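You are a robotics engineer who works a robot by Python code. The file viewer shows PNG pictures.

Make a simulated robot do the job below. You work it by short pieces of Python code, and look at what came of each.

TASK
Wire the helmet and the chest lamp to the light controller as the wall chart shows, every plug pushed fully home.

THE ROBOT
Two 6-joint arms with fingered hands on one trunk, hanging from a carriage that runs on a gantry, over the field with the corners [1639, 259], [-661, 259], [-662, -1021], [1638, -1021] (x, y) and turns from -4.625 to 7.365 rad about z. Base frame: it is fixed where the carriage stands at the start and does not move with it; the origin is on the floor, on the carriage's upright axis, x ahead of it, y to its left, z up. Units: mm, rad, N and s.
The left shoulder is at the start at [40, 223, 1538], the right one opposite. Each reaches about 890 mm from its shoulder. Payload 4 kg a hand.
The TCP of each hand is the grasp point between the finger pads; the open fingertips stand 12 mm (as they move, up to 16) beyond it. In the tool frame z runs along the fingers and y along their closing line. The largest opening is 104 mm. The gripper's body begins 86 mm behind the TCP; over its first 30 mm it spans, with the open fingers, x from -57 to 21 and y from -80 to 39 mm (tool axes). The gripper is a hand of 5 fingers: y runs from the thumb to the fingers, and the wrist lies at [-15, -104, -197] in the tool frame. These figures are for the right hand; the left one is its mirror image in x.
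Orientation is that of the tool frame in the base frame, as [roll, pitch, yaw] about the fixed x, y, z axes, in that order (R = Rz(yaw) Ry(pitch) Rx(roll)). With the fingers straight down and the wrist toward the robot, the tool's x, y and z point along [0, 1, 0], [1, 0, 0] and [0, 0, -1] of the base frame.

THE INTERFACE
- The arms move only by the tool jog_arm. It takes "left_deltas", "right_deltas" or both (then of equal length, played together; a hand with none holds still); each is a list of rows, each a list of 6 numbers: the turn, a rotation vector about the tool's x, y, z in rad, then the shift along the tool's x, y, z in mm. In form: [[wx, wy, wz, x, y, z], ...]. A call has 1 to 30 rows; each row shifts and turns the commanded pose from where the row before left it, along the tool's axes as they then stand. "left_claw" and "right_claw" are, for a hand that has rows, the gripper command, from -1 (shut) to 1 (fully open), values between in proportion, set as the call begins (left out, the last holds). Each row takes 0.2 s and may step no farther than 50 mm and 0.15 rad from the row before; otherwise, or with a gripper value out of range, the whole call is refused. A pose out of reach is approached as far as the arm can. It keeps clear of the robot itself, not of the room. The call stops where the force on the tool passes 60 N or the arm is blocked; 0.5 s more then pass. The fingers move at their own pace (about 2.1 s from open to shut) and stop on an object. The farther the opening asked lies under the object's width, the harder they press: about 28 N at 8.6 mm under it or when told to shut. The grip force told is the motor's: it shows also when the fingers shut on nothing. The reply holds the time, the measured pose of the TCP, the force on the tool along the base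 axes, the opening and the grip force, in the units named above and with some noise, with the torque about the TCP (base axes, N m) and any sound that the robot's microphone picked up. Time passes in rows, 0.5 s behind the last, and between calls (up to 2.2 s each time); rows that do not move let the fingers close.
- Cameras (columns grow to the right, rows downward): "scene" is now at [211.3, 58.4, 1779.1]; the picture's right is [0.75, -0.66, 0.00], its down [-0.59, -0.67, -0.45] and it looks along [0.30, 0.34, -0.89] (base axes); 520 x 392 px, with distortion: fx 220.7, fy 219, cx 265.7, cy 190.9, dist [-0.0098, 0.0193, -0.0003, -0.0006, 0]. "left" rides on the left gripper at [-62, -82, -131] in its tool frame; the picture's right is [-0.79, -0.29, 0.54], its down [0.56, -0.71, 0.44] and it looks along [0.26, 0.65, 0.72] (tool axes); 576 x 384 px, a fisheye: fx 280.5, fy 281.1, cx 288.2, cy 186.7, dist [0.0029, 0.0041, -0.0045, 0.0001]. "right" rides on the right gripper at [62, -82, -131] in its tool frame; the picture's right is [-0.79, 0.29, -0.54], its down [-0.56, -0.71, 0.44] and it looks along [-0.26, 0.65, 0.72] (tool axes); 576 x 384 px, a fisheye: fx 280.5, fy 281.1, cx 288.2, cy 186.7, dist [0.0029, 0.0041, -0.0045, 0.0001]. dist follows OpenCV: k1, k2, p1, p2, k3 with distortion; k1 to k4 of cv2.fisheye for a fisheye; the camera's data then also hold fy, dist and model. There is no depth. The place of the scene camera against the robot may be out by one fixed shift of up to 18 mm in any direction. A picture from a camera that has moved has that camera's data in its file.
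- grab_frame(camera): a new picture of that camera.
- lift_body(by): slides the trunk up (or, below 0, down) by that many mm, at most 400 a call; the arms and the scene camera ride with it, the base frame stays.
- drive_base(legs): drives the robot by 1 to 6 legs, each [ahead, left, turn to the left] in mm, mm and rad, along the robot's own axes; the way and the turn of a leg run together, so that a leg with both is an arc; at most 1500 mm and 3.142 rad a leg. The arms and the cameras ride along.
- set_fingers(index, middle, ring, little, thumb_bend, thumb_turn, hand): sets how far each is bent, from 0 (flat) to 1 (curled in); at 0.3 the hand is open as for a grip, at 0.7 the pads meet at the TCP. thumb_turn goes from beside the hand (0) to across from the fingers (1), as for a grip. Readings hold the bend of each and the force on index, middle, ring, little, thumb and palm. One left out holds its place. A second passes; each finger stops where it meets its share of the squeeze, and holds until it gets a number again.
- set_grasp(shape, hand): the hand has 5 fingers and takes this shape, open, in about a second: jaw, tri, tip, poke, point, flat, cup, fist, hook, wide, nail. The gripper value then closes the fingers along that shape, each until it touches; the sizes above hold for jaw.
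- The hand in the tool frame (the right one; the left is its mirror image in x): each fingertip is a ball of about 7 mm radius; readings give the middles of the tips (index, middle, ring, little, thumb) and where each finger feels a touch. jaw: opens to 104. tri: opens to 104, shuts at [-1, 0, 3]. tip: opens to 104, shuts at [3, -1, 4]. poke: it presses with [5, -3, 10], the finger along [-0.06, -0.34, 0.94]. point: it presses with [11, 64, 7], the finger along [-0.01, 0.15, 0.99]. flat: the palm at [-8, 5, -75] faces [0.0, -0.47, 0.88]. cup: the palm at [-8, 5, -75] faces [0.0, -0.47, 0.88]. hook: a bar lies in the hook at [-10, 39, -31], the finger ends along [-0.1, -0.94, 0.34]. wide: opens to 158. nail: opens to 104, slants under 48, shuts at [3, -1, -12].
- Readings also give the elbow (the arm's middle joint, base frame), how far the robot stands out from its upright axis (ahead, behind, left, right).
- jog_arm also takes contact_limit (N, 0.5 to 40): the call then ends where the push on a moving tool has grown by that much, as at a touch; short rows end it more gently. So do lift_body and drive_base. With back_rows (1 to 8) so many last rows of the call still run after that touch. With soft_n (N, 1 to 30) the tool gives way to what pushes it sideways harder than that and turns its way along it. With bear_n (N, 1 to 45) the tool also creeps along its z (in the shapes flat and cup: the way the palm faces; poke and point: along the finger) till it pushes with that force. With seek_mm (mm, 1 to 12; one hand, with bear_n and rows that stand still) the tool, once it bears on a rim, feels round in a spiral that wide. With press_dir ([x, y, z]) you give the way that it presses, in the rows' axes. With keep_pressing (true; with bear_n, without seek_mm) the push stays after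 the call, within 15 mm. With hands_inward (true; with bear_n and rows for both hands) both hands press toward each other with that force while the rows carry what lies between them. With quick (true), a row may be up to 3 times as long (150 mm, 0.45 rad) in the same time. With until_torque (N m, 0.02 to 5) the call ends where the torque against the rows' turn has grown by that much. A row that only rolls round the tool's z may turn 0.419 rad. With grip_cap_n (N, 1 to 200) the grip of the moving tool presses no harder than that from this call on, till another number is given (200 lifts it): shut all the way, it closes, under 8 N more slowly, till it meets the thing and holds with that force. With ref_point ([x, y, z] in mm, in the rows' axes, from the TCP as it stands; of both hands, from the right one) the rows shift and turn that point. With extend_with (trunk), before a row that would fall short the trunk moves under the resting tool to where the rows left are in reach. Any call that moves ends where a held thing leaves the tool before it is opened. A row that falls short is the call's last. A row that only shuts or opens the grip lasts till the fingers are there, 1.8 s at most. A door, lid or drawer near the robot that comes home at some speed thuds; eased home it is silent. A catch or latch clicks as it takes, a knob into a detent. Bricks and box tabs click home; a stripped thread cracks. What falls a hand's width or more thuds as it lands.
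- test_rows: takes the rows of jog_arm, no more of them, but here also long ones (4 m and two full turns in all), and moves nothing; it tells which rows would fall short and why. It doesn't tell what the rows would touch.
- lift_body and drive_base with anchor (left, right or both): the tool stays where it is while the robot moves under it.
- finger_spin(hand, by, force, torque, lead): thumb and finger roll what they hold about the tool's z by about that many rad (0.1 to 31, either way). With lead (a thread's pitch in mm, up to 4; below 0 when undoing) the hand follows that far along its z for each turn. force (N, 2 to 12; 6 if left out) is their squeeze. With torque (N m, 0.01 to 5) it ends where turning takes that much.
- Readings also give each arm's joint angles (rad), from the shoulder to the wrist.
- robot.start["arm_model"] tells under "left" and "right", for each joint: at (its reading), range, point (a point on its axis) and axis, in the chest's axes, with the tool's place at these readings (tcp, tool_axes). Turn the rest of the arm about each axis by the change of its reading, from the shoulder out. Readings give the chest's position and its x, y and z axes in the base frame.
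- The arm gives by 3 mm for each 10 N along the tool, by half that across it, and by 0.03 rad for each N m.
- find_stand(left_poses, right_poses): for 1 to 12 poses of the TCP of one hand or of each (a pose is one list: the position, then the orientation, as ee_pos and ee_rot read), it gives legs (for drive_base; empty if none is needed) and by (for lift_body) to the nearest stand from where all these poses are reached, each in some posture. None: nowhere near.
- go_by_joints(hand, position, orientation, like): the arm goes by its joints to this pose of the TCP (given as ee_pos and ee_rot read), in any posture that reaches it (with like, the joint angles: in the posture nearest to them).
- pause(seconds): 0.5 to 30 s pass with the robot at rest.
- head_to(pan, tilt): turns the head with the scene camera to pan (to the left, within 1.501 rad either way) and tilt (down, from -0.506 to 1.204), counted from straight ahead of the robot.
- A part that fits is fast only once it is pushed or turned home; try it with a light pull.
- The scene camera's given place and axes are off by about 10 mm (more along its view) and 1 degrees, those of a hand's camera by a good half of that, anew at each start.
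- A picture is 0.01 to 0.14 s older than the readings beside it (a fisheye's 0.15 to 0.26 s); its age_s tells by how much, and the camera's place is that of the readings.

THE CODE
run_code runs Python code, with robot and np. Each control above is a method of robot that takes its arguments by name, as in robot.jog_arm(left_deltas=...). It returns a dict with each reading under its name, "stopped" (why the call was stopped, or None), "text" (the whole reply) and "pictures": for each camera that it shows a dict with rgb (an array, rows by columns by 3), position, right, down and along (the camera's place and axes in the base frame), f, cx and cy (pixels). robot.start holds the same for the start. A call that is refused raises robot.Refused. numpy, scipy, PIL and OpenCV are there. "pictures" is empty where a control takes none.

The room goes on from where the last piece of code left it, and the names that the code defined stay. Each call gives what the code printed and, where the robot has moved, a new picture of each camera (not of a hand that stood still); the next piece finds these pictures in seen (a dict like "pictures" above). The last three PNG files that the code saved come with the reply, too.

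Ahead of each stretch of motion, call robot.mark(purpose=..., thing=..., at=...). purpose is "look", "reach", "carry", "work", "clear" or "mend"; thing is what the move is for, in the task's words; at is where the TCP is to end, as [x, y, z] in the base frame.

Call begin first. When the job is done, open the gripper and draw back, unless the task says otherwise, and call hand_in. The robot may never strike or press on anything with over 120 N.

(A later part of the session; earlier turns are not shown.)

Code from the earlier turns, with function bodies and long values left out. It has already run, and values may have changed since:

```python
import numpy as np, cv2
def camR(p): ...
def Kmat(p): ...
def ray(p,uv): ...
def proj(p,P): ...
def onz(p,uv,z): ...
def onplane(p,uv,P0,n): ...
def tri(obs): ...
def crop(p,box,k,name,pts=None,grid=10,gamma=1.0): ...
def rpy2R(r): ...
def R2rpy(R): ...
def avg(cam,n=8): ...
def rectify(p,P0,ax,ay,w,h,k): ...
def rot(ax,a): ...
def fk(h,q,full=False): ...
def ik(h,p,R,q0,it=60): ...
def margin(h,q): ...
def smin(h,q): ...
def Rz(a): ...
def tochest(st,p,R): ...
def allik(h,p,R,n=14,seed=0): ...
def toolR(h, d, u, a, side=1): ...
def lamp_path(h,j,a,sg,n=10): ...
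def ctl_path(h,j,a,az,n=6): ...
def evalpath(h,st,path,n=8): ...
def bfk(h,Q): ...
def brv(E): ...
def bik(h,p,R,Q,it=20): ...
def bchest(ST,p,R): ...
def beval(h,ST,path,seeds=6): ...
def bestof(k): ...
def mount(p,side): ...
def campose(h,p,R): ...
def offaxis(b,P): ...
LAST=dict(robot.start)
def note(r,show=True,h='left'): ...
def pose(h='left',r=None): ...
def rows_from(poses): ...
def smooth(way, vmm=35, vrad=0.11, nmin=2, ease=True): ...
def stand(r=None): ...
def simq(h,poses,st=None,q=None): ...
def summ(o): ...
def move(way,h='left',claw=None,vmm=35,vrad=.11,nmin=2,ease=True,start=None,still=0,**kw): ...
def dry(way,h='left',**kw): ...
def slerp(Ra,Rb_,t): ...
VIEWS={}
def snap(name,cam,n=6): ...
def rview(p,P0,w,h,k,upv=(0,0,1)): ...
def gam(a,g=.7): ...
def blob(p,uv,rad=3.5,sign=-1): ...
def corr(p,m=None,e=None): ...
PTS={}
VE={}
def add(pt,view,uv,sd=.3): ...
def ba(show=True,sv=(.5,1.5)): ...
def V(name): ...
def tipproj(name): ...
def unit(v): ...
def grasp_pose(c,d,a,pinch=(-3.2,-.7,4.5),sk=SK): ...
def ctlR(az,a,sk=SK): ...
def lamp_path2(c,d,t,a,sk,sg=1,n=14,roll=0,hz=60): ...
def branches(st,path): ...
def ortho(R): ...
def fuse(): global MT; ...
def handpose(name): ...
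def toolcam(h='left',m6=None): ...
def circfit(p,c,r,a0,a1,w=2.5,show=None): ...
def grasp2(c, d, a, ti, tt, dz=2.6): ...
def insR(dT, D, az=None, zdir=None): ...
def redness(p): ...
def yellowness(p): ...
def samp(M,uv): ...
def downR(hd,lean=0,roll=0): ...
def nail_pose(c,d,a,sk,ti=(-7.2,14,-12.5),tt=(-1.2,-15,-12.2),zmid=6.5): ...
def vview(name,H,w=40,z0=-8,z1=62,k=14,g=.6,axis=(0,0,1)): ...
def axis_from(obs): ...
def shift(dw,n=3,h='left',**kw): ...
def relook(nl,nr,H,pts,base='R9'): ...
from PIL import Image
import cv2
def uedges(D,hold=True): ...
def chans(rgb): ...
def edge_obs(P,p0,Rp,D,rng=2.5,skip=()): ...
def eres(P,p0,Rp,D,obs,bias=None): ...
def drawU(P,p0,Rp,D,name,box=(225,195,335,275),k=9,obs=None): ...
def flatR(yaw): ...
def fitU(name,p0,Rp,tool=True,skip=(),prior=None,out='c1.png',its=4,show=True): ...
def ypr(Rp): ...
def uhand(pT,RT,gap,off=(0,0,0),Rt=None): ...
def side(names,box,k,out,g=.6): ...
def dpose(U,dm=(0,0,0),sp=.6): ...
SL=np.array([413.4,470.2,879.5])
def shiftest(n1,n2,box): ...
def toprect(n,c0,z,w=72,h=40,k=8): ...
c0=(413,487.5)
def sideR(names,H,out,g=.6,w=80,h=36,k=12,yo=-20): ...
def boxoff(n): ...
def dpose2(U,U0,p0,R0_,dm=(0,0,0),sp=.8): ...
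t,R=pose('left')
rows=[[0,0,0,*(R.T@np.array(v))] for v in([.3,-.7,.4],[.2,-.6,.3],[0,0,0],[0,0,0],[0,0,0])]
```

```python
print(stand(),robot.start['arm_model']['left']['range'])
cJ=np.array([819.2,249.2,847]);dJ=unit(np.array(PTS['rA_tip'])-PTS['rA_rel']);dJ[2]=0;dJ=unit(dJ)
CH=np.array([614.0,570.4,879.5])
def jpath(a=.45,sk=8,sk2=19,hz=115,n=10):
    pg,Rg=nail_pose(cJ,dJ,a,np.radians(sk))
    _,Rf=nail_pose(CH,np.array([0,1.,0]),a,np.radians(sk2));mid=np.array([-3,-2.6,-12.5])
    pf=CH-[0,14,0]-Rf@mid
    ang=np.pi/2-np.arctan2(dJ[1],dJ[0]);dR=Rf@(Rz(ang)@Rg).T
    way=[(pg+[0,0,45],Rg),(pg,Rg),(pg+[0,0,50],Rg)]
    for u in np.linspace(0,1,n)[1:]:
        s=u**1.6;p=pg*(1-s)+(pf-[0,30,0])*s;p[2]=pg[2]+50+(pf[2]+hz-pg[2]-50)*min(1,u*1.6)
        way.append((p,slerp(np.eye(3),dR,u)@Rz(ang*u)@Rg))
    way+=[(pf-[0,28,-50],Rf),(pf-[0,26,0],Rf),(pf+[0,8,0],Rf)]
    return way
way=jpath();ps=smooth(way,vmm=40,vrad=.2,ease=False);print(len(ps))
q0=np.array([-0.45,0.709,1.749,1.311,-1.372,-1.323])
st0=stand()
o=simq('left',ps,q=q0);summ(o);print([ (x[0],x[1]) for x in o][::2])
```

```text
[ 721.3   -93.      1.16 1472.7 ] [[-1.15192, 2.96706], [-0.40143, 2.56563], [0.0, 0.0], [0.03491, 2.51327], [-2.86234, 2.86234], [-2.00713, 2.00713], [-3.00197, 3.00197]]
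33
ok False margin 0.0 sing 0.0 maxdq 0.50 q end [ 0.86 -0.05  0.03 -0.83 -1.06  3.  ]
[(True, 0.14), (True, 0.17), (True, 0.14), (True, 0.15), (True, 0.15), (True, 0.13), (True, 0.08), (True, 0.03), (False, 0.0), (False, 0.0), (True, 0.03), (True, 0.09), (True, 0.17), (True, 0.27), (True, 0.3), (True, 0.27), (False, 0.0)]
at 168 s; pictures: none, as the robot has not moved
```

```python
import time
tR,RR=pose('right');camR0=V('R27')['position']
def ride(P,st):
    return np.array([st[0],st[1],st[3]])+Rz(st[2]-st0[2])@(np.array(P)-[st0[0],st0[1],st0[3]])
res=[];t0=time.time()
ps=smooth(jpath(),vmm=60,vrad=.3,ease=False)
for x in(820,880,940,1000):
  for y in(-60,-10):
    for h in(1.0,1.16,1.3):
      for z in(1472.7,):
        st=np.array([x,y,h,z]);o=simq('left',ps,st=st,q=q0)
        cam=ride(camR0,st);v=CH-cam;az=np.degrees(np.arctan2(v[1],v[0]))
        Q=np.array([k[3] for k in o])
        print(x,y,h,z,all(k[0] for k in o),'marg',min(k[1] for k in o),'sing',min(k[2] for k in o),'q2min',Q[:,1].min().round(2),'qend',Q[-1],'az',round(az),'rel',round(az-np.degrees(h-st0[2])),'dist',round(np.linalg.norm(v)),'tcpR',ride(tR,st).round())
print(time.time()-t0)
```

```text
820 -60 1.0 1472.7 True marg 0.21 sing 1.0 q2min 0.02 qend [ 0.19  0.21  1.01 -0.46 -1.4   2.68] az 152 rel 162 dist 588 tcpR [1080.  447.  900.]
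820 -60 1.16 1472.7 True marg 0.25 sing 0.82 q2min -0.15 qend [ 0.36  0.07  0.8  -0.64 -1.3   2.64] az 154 rel 154 dist 513 tcpR [996. 482. 900.]
820 -60 1.3 1472.7 True marg 0.1 sing 0.57 q2min -0.3 qend [ 0.51 -0.04  0.55 -0.78 -1.2   2.68] az 154 rel 146 dist 447 tcpR [918. 501. 900.]
820 -10 1.0 1472.7 True marg 0.18 sing 1.03 q2min -0.13 qend [ 0.04  0.17  1.21 -0.48 -1.47  2.69] az 157 rel 166 dist 567 tcpR [1080.  497.  900.]
820 -10 1.16 1472.7 True marg 0.13 sing 1.06 q2min -0.27 qend [ 0.19  0.04  1.05 -0.65 -1.38  2.62] az 159 rel 159 dist 493 tcpR [996. 532. 900.]
820 -10 1.3 1472.7 True marg 0.0 sing 0.92 q2min -0.4 qend [ 0.31 -0.07  0.88 -0.79 -1.3   2.6 ] az 160 rel 152 dist 428 tcpR [918. 551. 900.]
880 -60 1.0 1472.7 True marg 0.24 sing 0.93 q2min 0.21 qend [ 0.11  0.31  1.06 -0.36 -1.36  2.65] az 155 rel 164 dist 642 tcpR [1140.  447.  900.]
880 -60 1.16 1472.7 True marg 0.31 sing 0.87 q2min 0.06 qend [ 0.3   0.17  0.86 -0.54 -1.28  2.59] az 156 rel 157 dist 567 tcpR [1056.  482.  900.]
880 -60 1.3 1472.7 True marg 0.21 sing 0.66 q2min -0.07 qend [ 0.45  0.05  0.64 -0.7  -1.18  2.59] az 157 rel 149 dist 501 tcpR [978. 501. 900.]
880 -10 1.0 1472.7 True marg 0.2 sing 0.88 q2min 0.14 qend [-0.04  0.29  1.26 -0.37 -1.43  2.68] az 159 rel 168 dist 622 tcpR [1140.  497.  900.]
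880 -10 1.16 1472.7 True marg 0.29 sing 1.0 q2min 0.0 qend [ 0.13  0.15  1.11 -0.54 -1.36  2.58] az 161 rel 161 dist 549 tcpR [1056.  532.  900.]
880 -10 1.3 1472.7 True marg 0.21 sing 0.98 q2min -0.14 qend [ 0.26  0.03  0.95 -0.69 -1.28  2.53] az 162 rel 155 dist 484 tcpR [978. 551. 900.]
940 -60 1.0 1472.7 True marg 0.18 sing 0.49 q2min 0.38 qend [ 0.05  0.42  1.06 -0.25 -1.3   2.64] az 157 rel 166 dist 696 tcpR [1200.  447.  900.]
940 -60 1.16 1472.7 True marg 0.36 sing 0.88 q2min 0.22 qend [ 0.25  0.27  0.89 -0.45 -1.23  2.55] az 159 rel 159 dist 623 tcpR [1116.  482.  900.]
940 -60 1.3 1472.7 True marg 0.22 sing 0.68 q2min 0.08 qend [ 0.42  0.14  0.68 -0.61 -1.14  2.53] az 159 rel 152 dist 557 tcpR [1038.  501.  900.]
940 -10 1.0 1472.7 True marg 0.08 sing 0.42 q2min 0.32 qend [-0.12  0.41  1.27 -0.25 -1.37  2.69] az 161 rel 170 dist 678 tcpR [1200.  497.  900.]
940 -10 1.16 1472.7 True marg 0.29 sing 0.85 q2min 0.18 qend [ 0.07  0.26  1.13 -0.43 -1.31  2.55] az 163 rel 163 dist 606 tcpR [1116.  532.  900.]
940 -10 1.3 1472.7 True marg 0.23 sing 0.98 q2min 0.06 qend [ 0.22  0.14  0.98 -0.58 -1.24  2.49] az 164 rel 157 dist 541 tcpR [1038.  551.  900.]
1000 -60 1.0 1472.7 False marg 0.0 sing 0.03 q2min 0.52 qend [-0.01  0.52  1.03 -0.15 -1.21  2.63] az 159 rel 168 dist 752 tcpR [1260.  447.  900.]
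1000 -60 1.16 1472.7 True marg 0.26 sing 0.51 q2min 0.37 qend [ 0.22  0.37  0.86 -0.35 -1.16  2.51] az 160 rel 161 dist 679 tcpR [1176.  482.  900.]
1000 -60 1.3 1472.7 True marg 0.27 sing 0.64 q2min 0.24 qend [ 0.41  0.24  0.65 -0.53 -1.07  2.48] az 161 rel 154 dist 613 tcpR [1098.  501.  900.]
1000 -10 1.0 1472.7 False marg 0.0 sing 0.01 q2min 0.49 qend [-0.19  0.52  1.25 -0.13 -1.28  2.71] az 162 rel 172 dist 735 tcpR [1260.  497.  900.]
1000 -10 1.16 1472.7 True marg 0.12 sing 0.35 q2min 0.36 qend [ 0.03  0.37  1.12 -0.32 -1.25  2.54] az 165 rel 165 dist 664 tcpR [1176.  532.  900.]
1000 -10 1.3 1472.7 True marg 0.31 sing 0.82 q2min 0.22 qend [ 0.2   0.24  0.97 -0.48 -1.18  2.45] az 166 rel 158 dist 599 tcpR [1098.  551.  900.]
1.590329647064209
at 168 s; pictures: none, as the robot has not moved
```

```python
st1=np.array([900,-10,1.28,st0[3]])
o=simq('left',smooth(jpath(),vmm=40,vrad=.2,ease=False),st=st1,q=q0);summ(o);print(np.array([k[3] for k in o])[:,1].min(),o[0][3])
def unride(P,R_,st):
    Q=Rz(st0[2]-st[2]);return np.array([st0[0],st0[1],st0[3]])+Q@(np.array(P)-[st[0],st[1],st[3]]),Q@R_
aJ=.45
pgJ,RgJ=nail_pose(cJ,dJ,aJ,np.radians(8))
pp,Rp=unride(pgJ+[0,0,75],RgJ,st1);print(pp,R2rpy(Rp))
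t,R=pose('left');print(R)
ang=-(np.arctan2(R[1,1],R[0,1])-np.arctan2(Rp[1,1],Rp[0,1]))%(2*np.pi)-2*np.pi;print(np.degrees(ang))
dR=Rp@(Rz(ang)@R).T
p0=t+[0,-16,55]
way=[(t+[0,-3,22],R),(p0,R)]
for u in np.linspace(0,1,9)[1:]:
    p=p0+(pp-p0)*np.array([u**1.5,u,u]);p[2]+=45*np.sin(np.pi*u)
    way.append((p,slerp(np.eye(3),dR,u)@Rz(ang*u)@R))
ps=smooth([(t,R)]+way,vmm=30,vrad=.145);o=simq('left',ps);summ(o);print(len(ps))
for (p,_),k in list(zip(ps,o))[::3]: print(p.round(),k)
```

```text
ok True margin 0.23 sing 1.01 maxdq 0.16 q end [ 0.23  0.08  0.99 -0.63 -1.28  2.52]
-0.04167713365094349 [-0.23 -0.04  1.8   0.61 -1.78 -1.1 ]
[670.31 172.53 909.75] [-3.03  0.44  1.45]
[[ 0.26 -0.96 -0.08]
 [-0.93 -0.28  0.25]
 [-0.26  0.   -0.97]]
-205.54024077644618
ok True margin 0.15 sing 0.88 maxdq 0.18 q end [-0.25 -0.05  1.91  0.62 -1.86 -1.05]
30
[412. 456. 869.] (True, 0.52, np.float64(1.13), array([ 0.11,  0.21,  1.14, -0.45, -1.49,  2.39]))
[412. 438. 925.] (True, 0.34, np.float64(1.33), array([ 0.01,  0.24,  1.44, -0.42, -1.67,  2.3 ]))
[423. 406. 939.] (True, 0.52, np.float64(1.32), array([-0.22,  0.25,  1.71, -0.46, -1.49,  1.99]))
[443. 375. 952.] (True, 0.6, np.float64(1.21), array([-0.42,  0.28,  1.92, -0.41, -1.27,  1.69]))
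[468. 343. 960.] (True, 0.46, np.float64(1.08), array([-0.59,  0.35,  2.06, -0.26, -1.06,  1.37]))
[498. 311. 962.] (True, 0.37, np.float64(0.92), array([-0.69,  0.43,  2.15, -0.02, -0.9 ,  0.99]))
[532. 279. 958.] (True, 0.31, np.float64(0.88), array([-0.7 ,  0.48,  2.2 ,  0.32, -0.88,  0.5 ]))
[569. 248. 949.] (True, 0.31, np.float64(0.88), array([-0.62,  0.45,  2.21,  0.64, -1.04, -0.02]))
[610. 216. 934.] (True, 0.38, np.float64(0.95), array([-0.47,  0.3 ,  2.13,  0.79, -1.38, -0.48]))
[654. 184. 917.] (True, 0.26, np.float64(1.07), array([-0.3 ,  0.05,  1.99,  0.7 , -1.75, -0.89]))
at 168 s; pictures: none, as the robot has not moved
```

```python
t,R=pose('left')
robot.mark(purpose='clear',thing="flat plug in the helmet's slot",at=(t+[0,-30,60]).tolist())
r=note(robot.jog_arm(left_deltas=[[0]*6],left_claw=-0.48))
r=move([(t+[0,-3,22],R),(t+[1,-34,60],R)],vmm=16,still=1)
a=snap('L35','left',16);b=snap('R35','right',40);s=snap('S35','scene',12)
crop(V('L35'),(260,150,420,320),6,'c1.png',gamma=.8)
sideR(['R35'],SL,'c2.png',g=.8)
```

```text
t 169.2 stop: None | left [412.6, 454.3, 869.5] [3.135, 0.263, -1.289] F [1.1, 0.9, -0.4] T [0.0, 0.0, 0.0] gap 29.4 grip 0.0
   extra {'left_mean force': [0.55, 0.99, 0.16], 'right_mean force': [0.05, 0.08, 0.03], "left joints allow a turn about the tool's z of": [1.92, -0.698]}
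t 171.1 stop: None | left [413.0, 421.2, 927.8] [3.135, 0.265, -1.289] F [-0.7, -0.1, -0.3] T [0.0, 0.0, 0.0] gap 28.5 grip 0.0
   extra {"left joints allow a turn about the tool's z of": [5.236, -0.698]}
L35 mount [ -62.3   -82.88 -130.68]
R35 mount [  60.99  -82.23 -131.79]
at 171 s; pictures: scene, left, c1.png, c2.png
```

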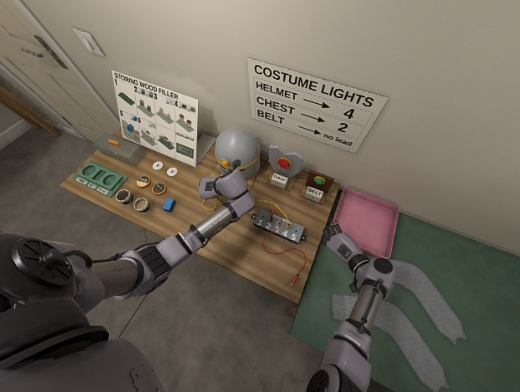

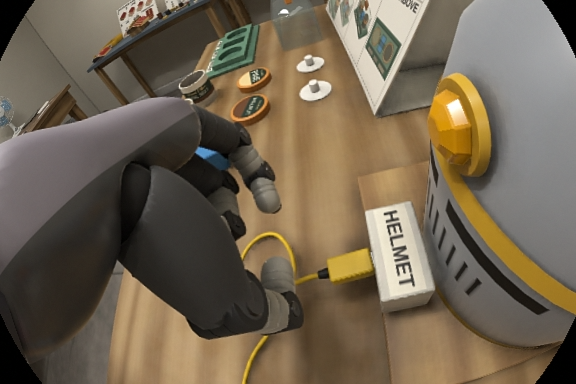

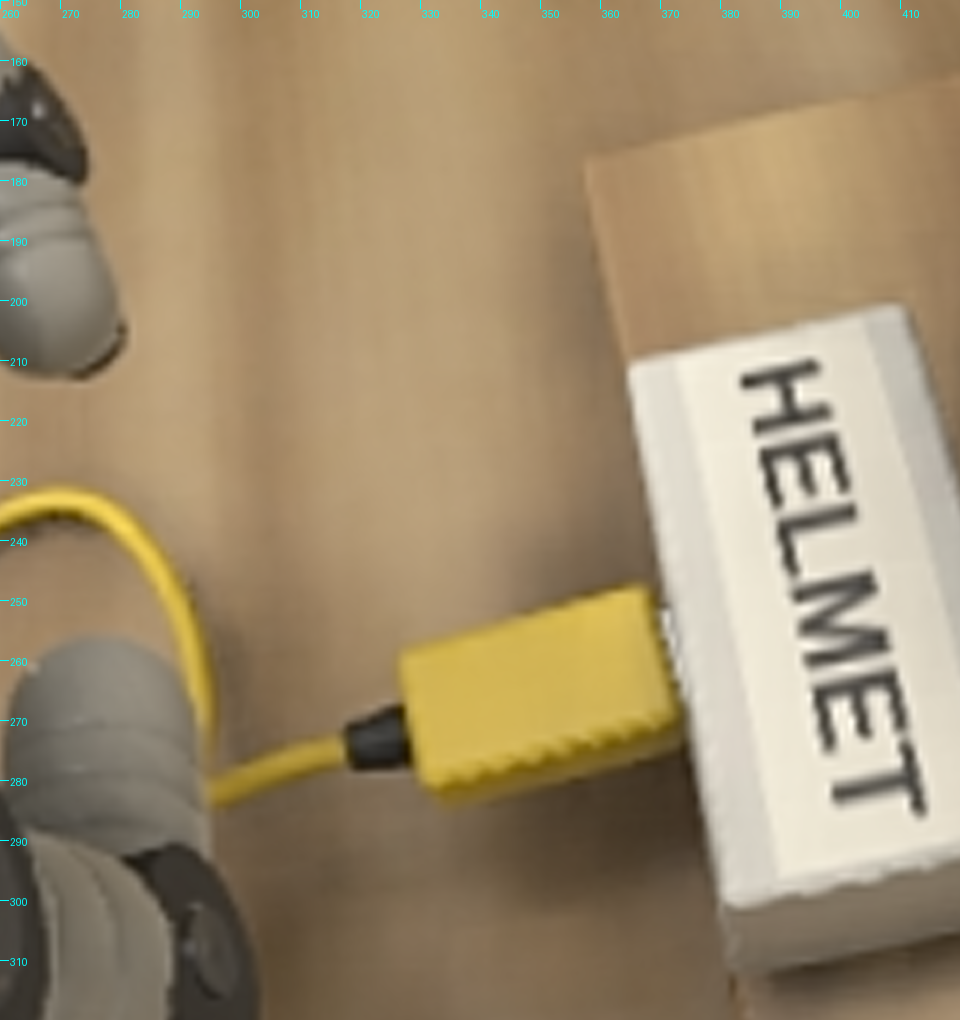

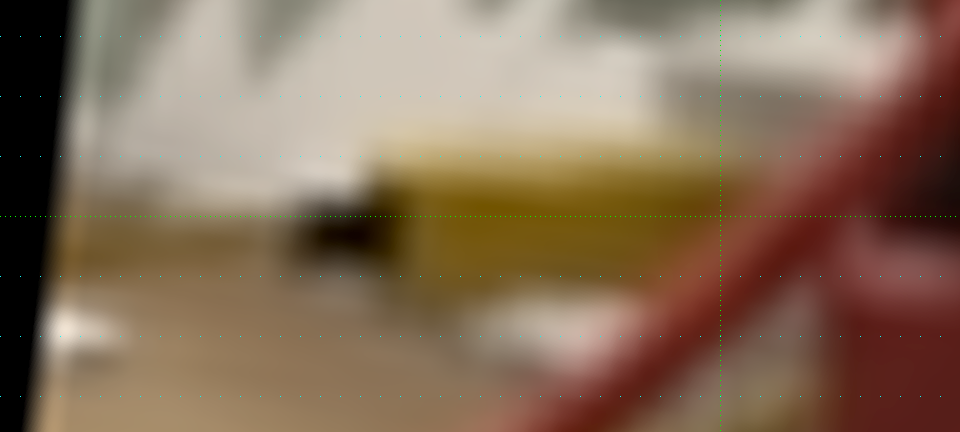

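```python
a=snap('L36','left',60);P=V('L36');print(P['position'])
sl=boxoff('L36')
crop(P,(355,238,387,280),24,'c1.png',grid=2,gamma=.9)
im=gam(rectify(P,sl+[0,-14,2.25],np.array([1.,0,0]),np.array([0,-1,0.]),40,48,20),.9).astype(np.uint8).copy()
im[10*20,::8]=(0,255,0)
for y in range(-36,10): im[(10-y)*20,:8 if y%5 else 20]=(0,255,255)
Image.fromarray(im).save('c2.png')
for uv in[(326.8,258.6),(366.8,247.3),(372,269),(330,280.7)]: print(onz(P,uv,sl[2]+4.5)-sl)
for uv in[(366,220),(371,250),(377.5,283)]: print('box edge',onz(P,uv,sl[2]+12.5)-sl)
```

```text
L36 mount [ -62.3   -82.88 -130.68]
[ 483.04  469.97 1059.5 ]
L36 cc 0.979 scale 0.98302734 slot [412.7  470.83 874.6 ]
[ -5.8  -30.87   4.5 ]
[-8.56 -2.14  4.5 ]
[ 7.78 -1.2   4.5 ]
[ 10.72 -30.16   4.5 ]
box edge [-25.41   0.88  12.5 ]
box edge [-2.55  0.32 12.5 ]
box edge [20.44  0.78 12.5 ]
at 171 s; pictures: c1.png, c2.png
```

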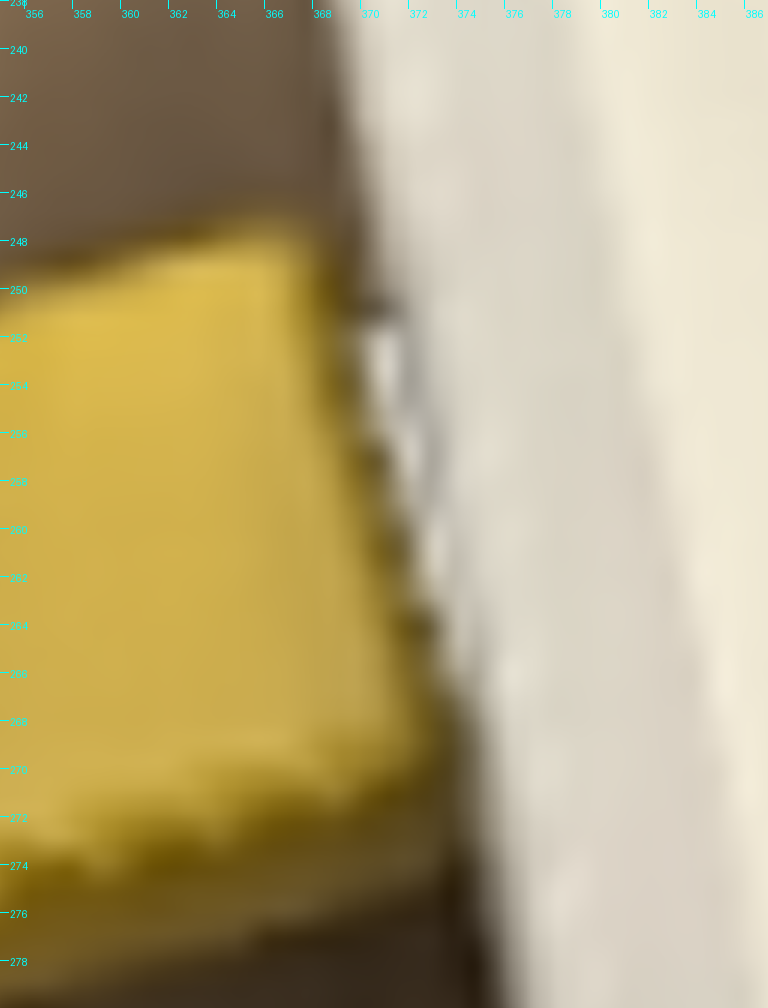

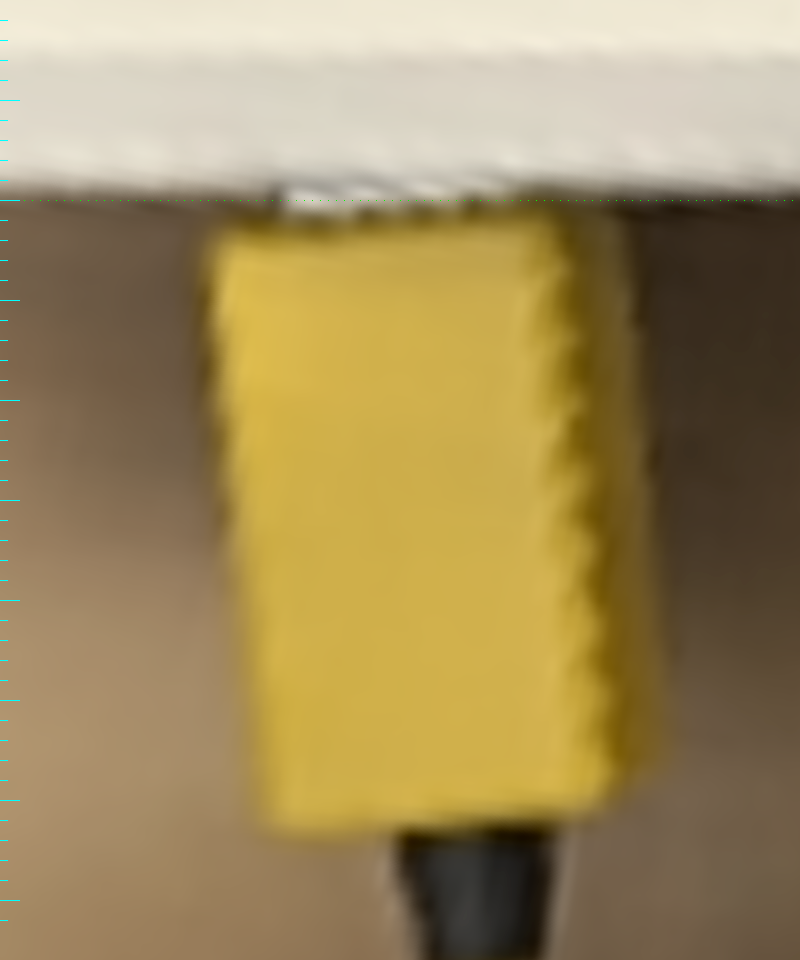

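```python
def basecheck(n,holes,k_idx,r=5.5):
    P=V(n);obs={i:onz(P,uv,869.9) for i,uv in holes.items()};print(n,P['position'],obs)
    return obs
crop(V('L20'),(340,245,405,355),9,'c1.png',grid=5,gamma=.8)
crop(V('R20'),(255,15,315,90),13,'c2.png',grid=5,gamma=.7)
print([k for k in VIEWS if k[0]=='L'])
```

```text
['L0', 'L1', 'L2', 'L3', 'L4', 'L5', 'L6', 'L7', 'L8', 'L9', 'L10', 'L11', 'L12', 'L13', 'L14', 'L15', 'L16', 'L17', 'L18', 'L19', 'L20', 'L21', 'L22', 'L23', 'L24', 'L25', 'L26', 'L27', 'L28', 'L29', 'L30', 'L31', 'L32', 'L33', 'L34', 'L35', 'L36', 'L37', 'L38', 'L39', 'L40', 'L41', 'L42', 'L43', 'L44', 'L45', 'Lp4', 'Lp4b', 'L21b']
at 171 s; pictures: c1.png, c2.png
```

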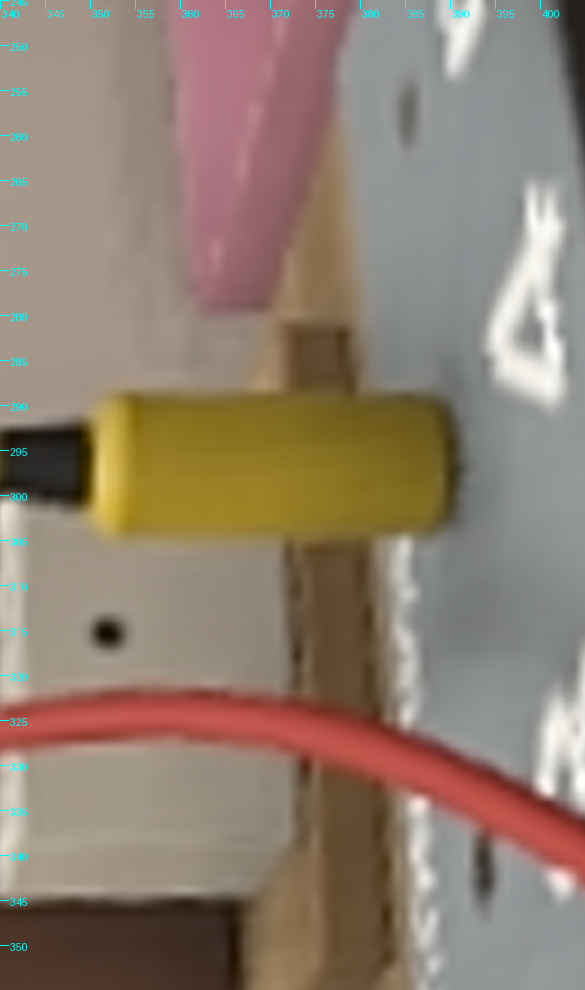

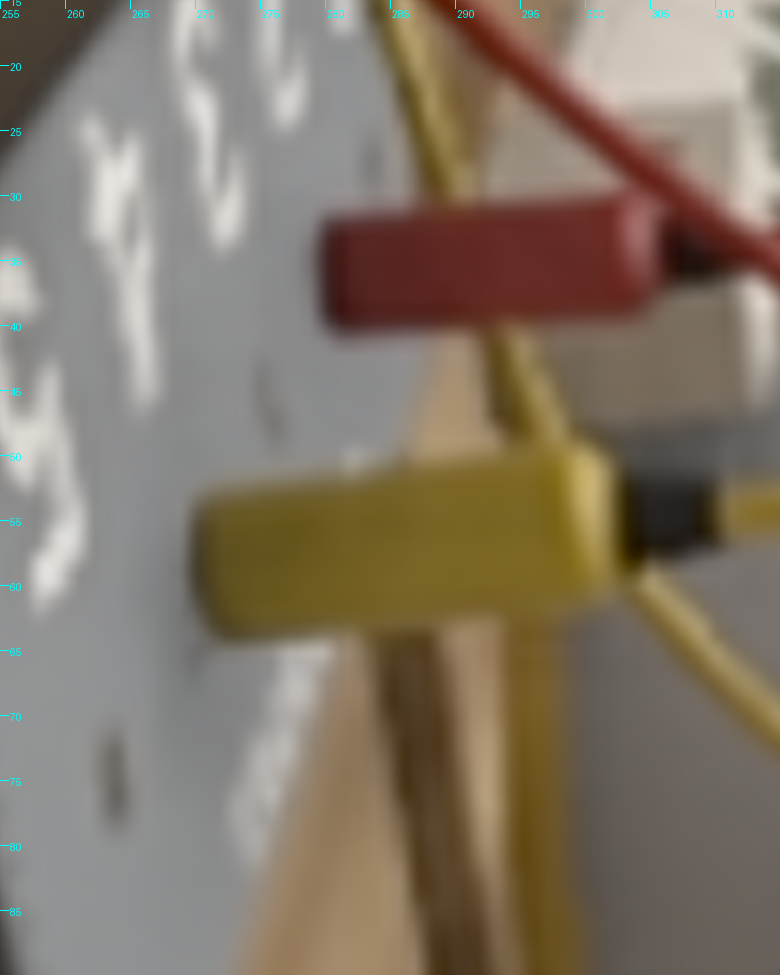

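```python
print([k for k in VE if k[0]=='L'],[k for k in VE if k[0]=='R'])
t,R=pose('left');th,Rh=handpose('L36');print(t,th)
R2=Rz(np.radians(-2))@R;mid=np.array([-3.4,-3.,-12.4])
tg=np.array([412.6,452.8,868.9]);tg=tg+R@mid-R2@mid
robot.mark(purpose='mend',thing="flat plug in the helmet's slot (press home again)",at=tg.tolist())
r=move([(tg+[0,-3,22],R2),(tg,R2)],vmm=16,still=1,start=((t+th)/2,R))
a=snap('M1','left',16)
side(['L34','M1'],(225,195,335,275),7,'c2.png',g=.8)
```

```text
['L0', 'L2', 'L3', 'L4', 'L5', 'L7', 'L13', 'L14', 'L16', 'L17', 'L19', 'L26', 'L27', 'L28', 'L29', 'L30'] ['R0', 'R2', 'R3', 'R5', 'R6', 'R8', 'R9', 'R10', 'R11', 'R12', 'R13', 'R14', 'R15', 'R16', 'R17', 'R18', 'R19', 'R20', 'R21', 'R22', 'R23', 'R24', 'R25', 'R26', 'R27', 'R28', 'R29', 'R30', 'R31']
[413.  421.2 927.8] [413.96 422.29 927.69]
t 172.8 stop: None | left [412.4, 452.2, 869.4] [3.134, 0.26, -1.328] F [-0.3, -0.9, -0.3] T [-0.01, -0.02, 0.01] gap 28.5 grip 0.1
   extra {"left joints allow a turn about the tool's z of": [1.92, -0.873]}
M1 mount [ -61.33  -83.09 -130.64]
at 173 s; pictures: scene, left, c2.png
```

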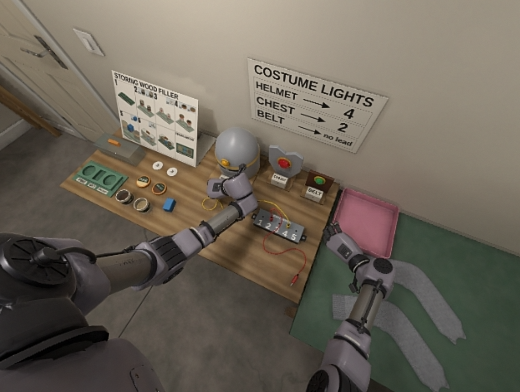

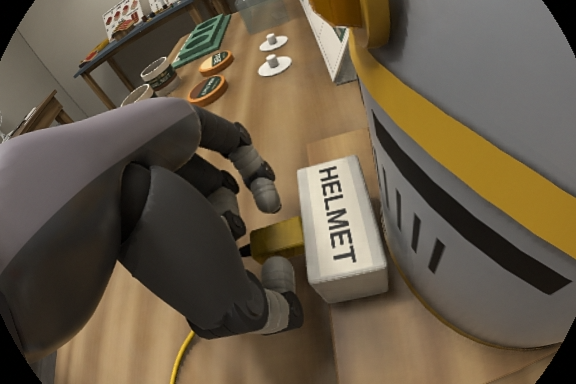

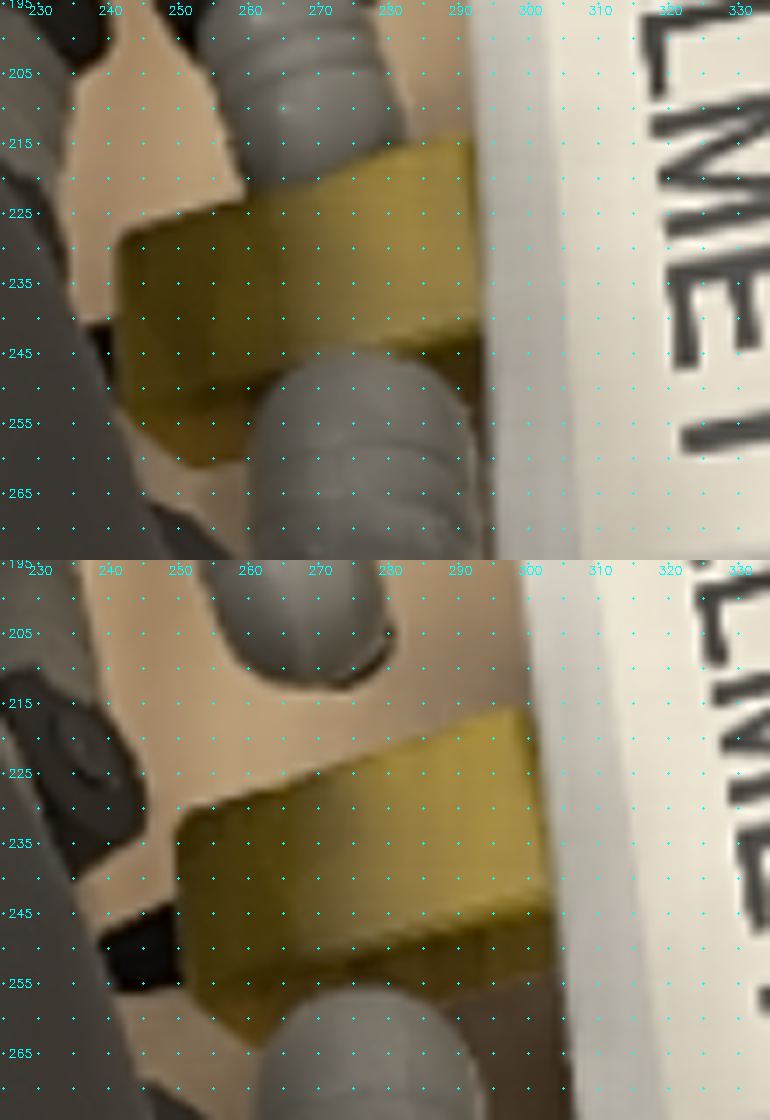

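```python
for k in('L26','L27','L28','L29','L30'): VE.pop(k,None)
t,R=pose('left')
r=note(robot.jog_arm(left_deltas=[[0]*6]*5,left_claw=-1,grip_cap_n=20))
print(LAST['left_fingertips'])
a=snap('M2','left',12)
if abs(LAST['left_mean force'][0])<5 and abs(LAST['left_mean force'][2])<5 and LAST['left_finger_gap']>8:
    robot.mark(purpose='work',thing="flat plug home in the helmet's slot",at=(t+[0,2,0]).tolist())
    rows=[[0,0,0,*(R.T@np.array([0,s,.24*s]))] for s in(1.8,1.8,1.8,1.8,1.8,1.5,0,0,0)]
    r=note(robot.jog_arm(left_deltas=rows,contact_limit=15))
    print(r.get('heard'),LAST['left_fingertips'])
a=snap('M3','left',16)
side(['M2','M3'],(225,205,335,265),9,'c2.png',g=.8)
```

```text
t 174.9 stop: None | left [412.0, 452.2, 870.2] [3.134, 0.262, -1.328] F [-0.5, 0.3, 0.9] T [0.0, -0.03, 0.02] gap 11.5 grip 19.7
   extra {'left_mean force': [-0.26, -0.17, 0.29], 'left_touch': [[-4.2, 5.9, -7.7], None, None, None, [-3.2, -11.5, -10.4]], 'right_mean force': [0.2, 0.04, 0.05], "left joints allow a turn about the tool's z of": [1.92, -0.873]}
[[-6.9, 10.3, -11.3], [10.9, -3.1, -57.3], [26.6, -6.3, -63.9], [41.2, -9.4, -69.3], [0.7, -16.6, -12.7]]
M2 mount [ -62.04  -82.77 -130.7 ]
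t 177.0 stop: None | left [411.7, 456.6, 869.9] [3.131, 0.256, -1.327] F [-0.5, -12.2, 2.5] T [0.13, -0.02, -0.02] gap 11.0 grip 20.2
   extra {'left_mean force': [-0.86, -11.84, 1.87], 'left_touch': [[-2.8, 5.7, -7.3], None, None, None, [-0.7, -11.2, -9.0]], 'right_mean force': [-0.24, -0.12, -0.01], "left joints allow a turn about the tool's z of": [1.92, -0.873]}
None [[-6.9, 10.3, -11.3], [10.2, -1.7, -58.1], [27.4, -5.2, -64.7], [42.3, -7.0, -69.6], [1.6, -15.2, -14.3]]
M3 mount [ -60.31  -82.56 -130.64]
at 177 s; pictures: scene, left, c2.png
```

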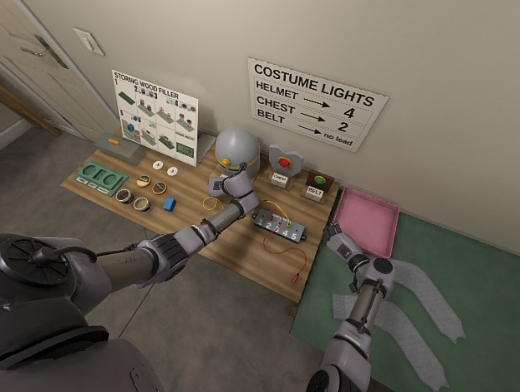

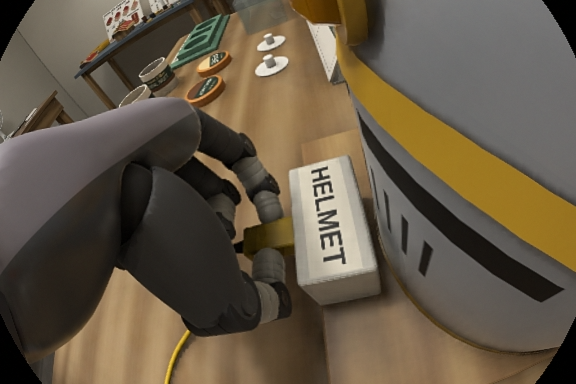

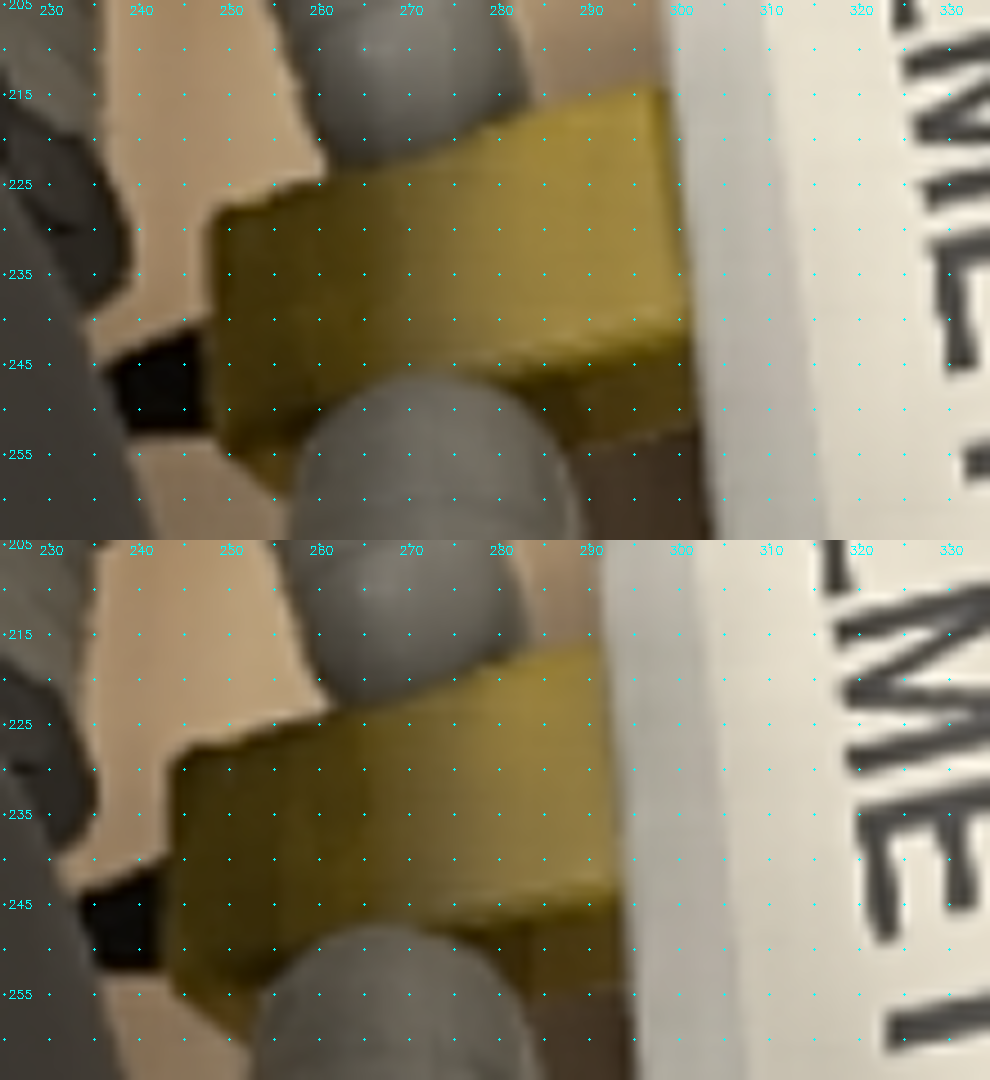

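```python
t,R=pose('left')
rows=[[0,0,0,*(R.T@np.array([0,-s,-.12*s]))] for s in(2,2,1.8,0,0,0)]
r=note(robot.jog_arm(left_deltas=rows))
a=snap('M4','left',12)
robot.mark(purpose='clear',thing="flat plug in the helmet's slot",at=(t+[0,-36,60]).tolist())
r=note(robot.jog_arm(left_deltas=[[0]*6],left_claw=-0.48))
a=snap('M5','left',12)
t,R=pose('left')
r=move([(t+[0,-3,22],R),(np.array([413,421.5,928]),R)],vmm=16,still=1)
a=snap('M6','left',40)
side(['M3','M4','M5'],(225,205,335,265),6,'c1.png',g=.8)
def boxoff(n,iy=76):
    A=toprect('L24',c0,891.5);B=toprect(n,c0,891.5);best=None
    for iy in(64,76,88,100):
        w=np.eye(2,3,dtype=np.float32);w[:,2]=(56,iy)
        try: cc,w=cv2.findTransformECC(A[80:240,56:520].copy(),B,w,cv2.MOTION_AFFINE,(3,200,1e-7),None,5)
        except Exception: continue
        if best is None or cc>best[0]: best=(cc,w)
    cc,w=best
    cB=w@np.array([288-56,160-80,1]);dxy=(cB-[288,160])/8*[1,-1];sc=(w[0,0]*3+w[1,1])/4
    P=V(n);C=P['position'];lab=np.array([c0[0]+dxy[0],c0[1]+dxy[1],891.5]);lab=C+(lab-C)/sc
    sl=lab+np.array([412.3-c0[0],470.7-c0[1],-14]);print(n,'cc',round(cc,3),'scale',sc,'slot',sl);return sl
ims=[]
for n in('L36','M6'):
    sl=boxoff(n)
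    im=gam(rectify(V(n),sl+[0,-14,2.25],np.array([1.,0,0]),np.array([0,-1,0.]),30,48,18),.9).astype(np.uint8).copy()
    im[10*18,::8]=(0,255,0);im[40*18,::8]=(0,255,0);ims.append(im)
Image.fromarray(np.hstack(ims)).save('c2.png')
```

```text
t 178.3 stop: None | left [412.0, 455.0, 869.6] [3.135, 0.259, -1.328] F [-0.7, -2.9, 0.1] T [0.05, -0.01, -0.08] gap 10.5 grip 20.0
   extra {'left_mean force': [-0.99, -2.81, -0.27], 'left_touch': [[-4.2, 6.0, -8.6], None, None, None, [-2.0, -10.5, -9.1]], 'right_mean force': [0.0, -0.36, 0.05], "left joints allow a turn about the tool's z of": [1.92, -0.873]}
M4 mount [ -61.43  -83.23 -132.73]
t 179.8 stop: None | left [413.1, 457.9, 870.7] [3.135, 0.261, -1.326] F [-0.3, 0.6, -0.9] T [-0.01, -0.01, -0.03] gap 29.0 grip 0.1
   extra {'left_mean force': [-0.25, -1.11, 0.32], 'right_mean force': [-0.21, 0.03, 0.07], "left joints allow a turn about the tool's z of": [1.92, -0.873]}
M5 mount [ -60.76  -81.81 -131.91]
t 181.6 stop: None | left [411.8, 420.2, 928.8] [3.136, 0.263, -1.329] F [-0.1, -0.5, 0.0] T [0.02, 0.03, 0.01] gap 28.2 grip 0.1
   extra {"left joints allow a turn about the tool's z of": [5.061, -0.698]}
M6 mount [ -61.5   -83.13 -130.55]
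L36 cc 0.979 scale 0.9830274 slot [412.7  470.83 874.6 ]
M6 cc 0.979 scale 0.98760146 slot [412.26 468.86 875.38]
at 182 s; pictures: scene, left, c1.png, c2.png
```

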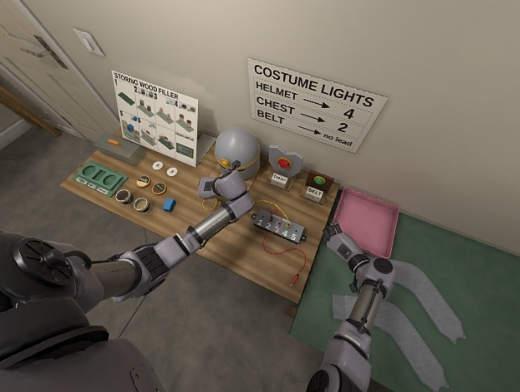

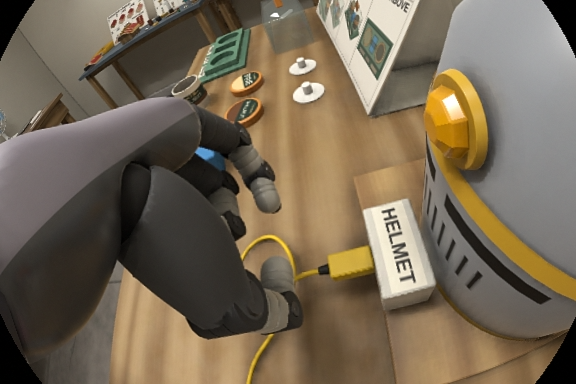

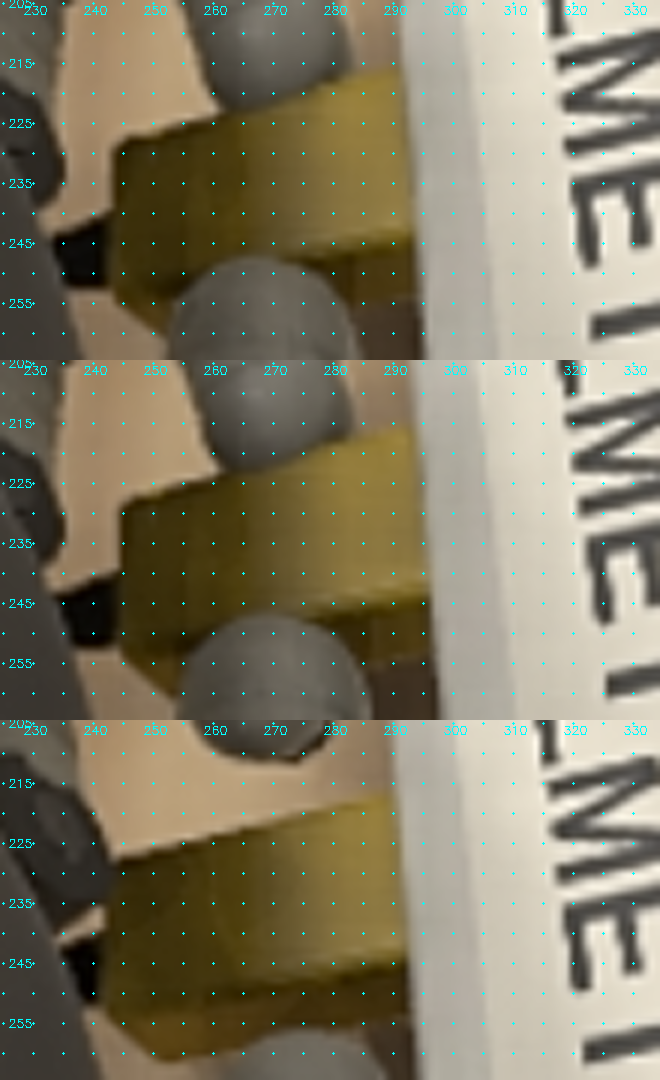

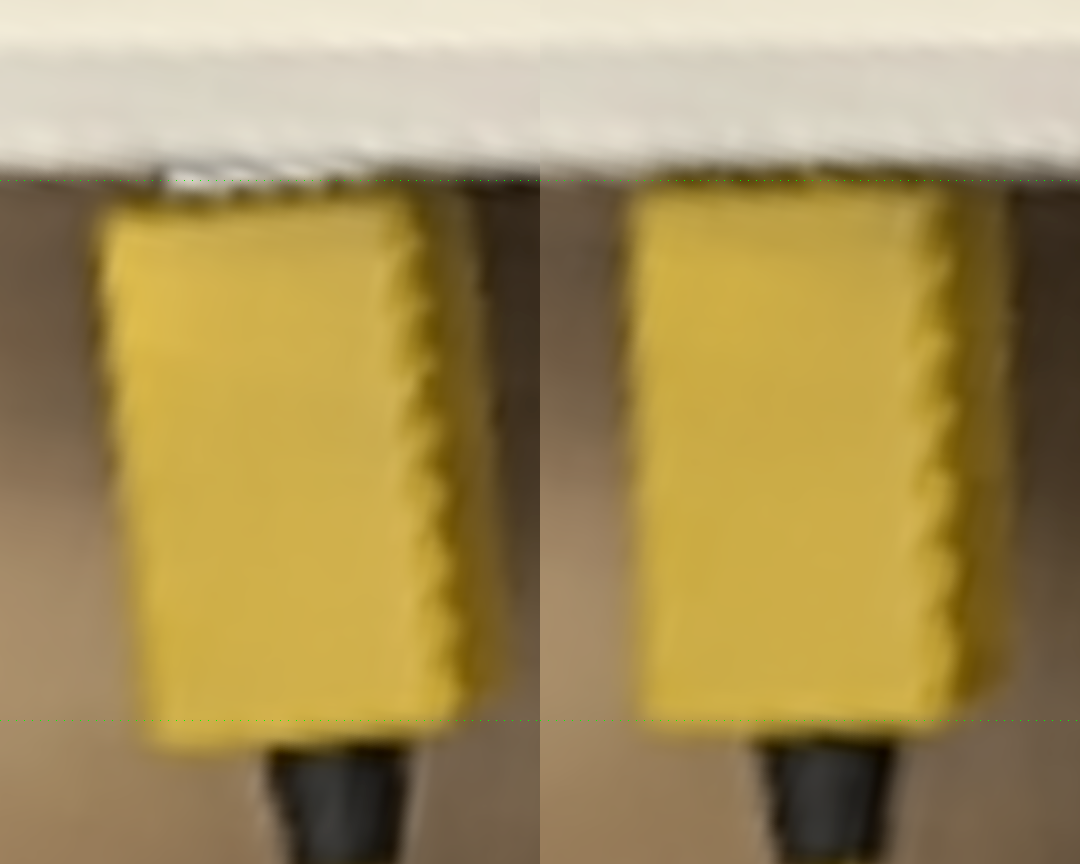

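```python
st0=stand();tR,RR=pose('right')
pp,Rp=unride(pgJ+[0,0,75],RgJ,st1)
t,R=pose('left')
ang=-(np.arctan2(R[1,1],R[0,1])-np.arctan2(Rp[1,1],Rp[0,1]))%(2*np.pi)-2*np.pi
dR=Rp@(Rz(ang)@R).T;way=[]
for u in np.linspace(0,1,9)[1:]:
    p=t+(pp-t)*np.array([u**1.5,u,u]);p[2]+=40*np.sin(np.pi*u)
    way.append((p,slerp(np.eye(3),dR,u)@Rz(ang*u)@R))
robot.mark(purpose='reach',thing='jack plug of the red lead',at=pgJ.tolist())
r=move(way,vmm=30,vrad=.145,claw=-0.55)
print(LAST['left_joint angles'],LAST['left_elbow'])
s=snap('S40','scene',16);b=snap('N1','right',30);a=snap('M7','left',8)
# the leg as a body twist
dth=st1[2]-st0[2];dxy=(Rz(-st0[2])@np.array([*(st1[:2]-st0[:2]),0]))[:2]
Vm=np.array([[np.sin(dth),-(1-np.cos(dth))],[1-np.cos(dth),np.sin(dth)]])/dth;leg=[*np.linalg.solve(Vm,dxy),dth];print(leg,LAST['stands out'],ride(tR,st1))
crop(V('S40'),(175,160,345,300),6,'c1.png',gamma=.8)
```

```text
t 187.4 stop: None | left [671.0, 171.0, 909.2] [-3.033, 0.44, 1.446] F [-0.2, 0.1, -0.2] T [0.01, -0.04, 0.0] gap 22.5 grip 0.0
   extra {"left joints allow a turn about the tool's z of": [0.175, -0.524]}
[-0.246, -0.051, 0.0, 1.901, 0.614, -1.859, -1.054] [525.1, -25.0, 1131.4]
N1 mount [  62.6   -82.27 -131.  ]
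M7 mount [ -61.12  -81.48 -130.95]
[np.float64(140.9179250255632), np.float64(-140.13769446831412), np.float64(0.11699999999999999)] [594.0, 94.0, 311.0, 290.0] [1009.99  549.97  901.6 ]
at 187 s; pictures: scene, left, c1.png
```

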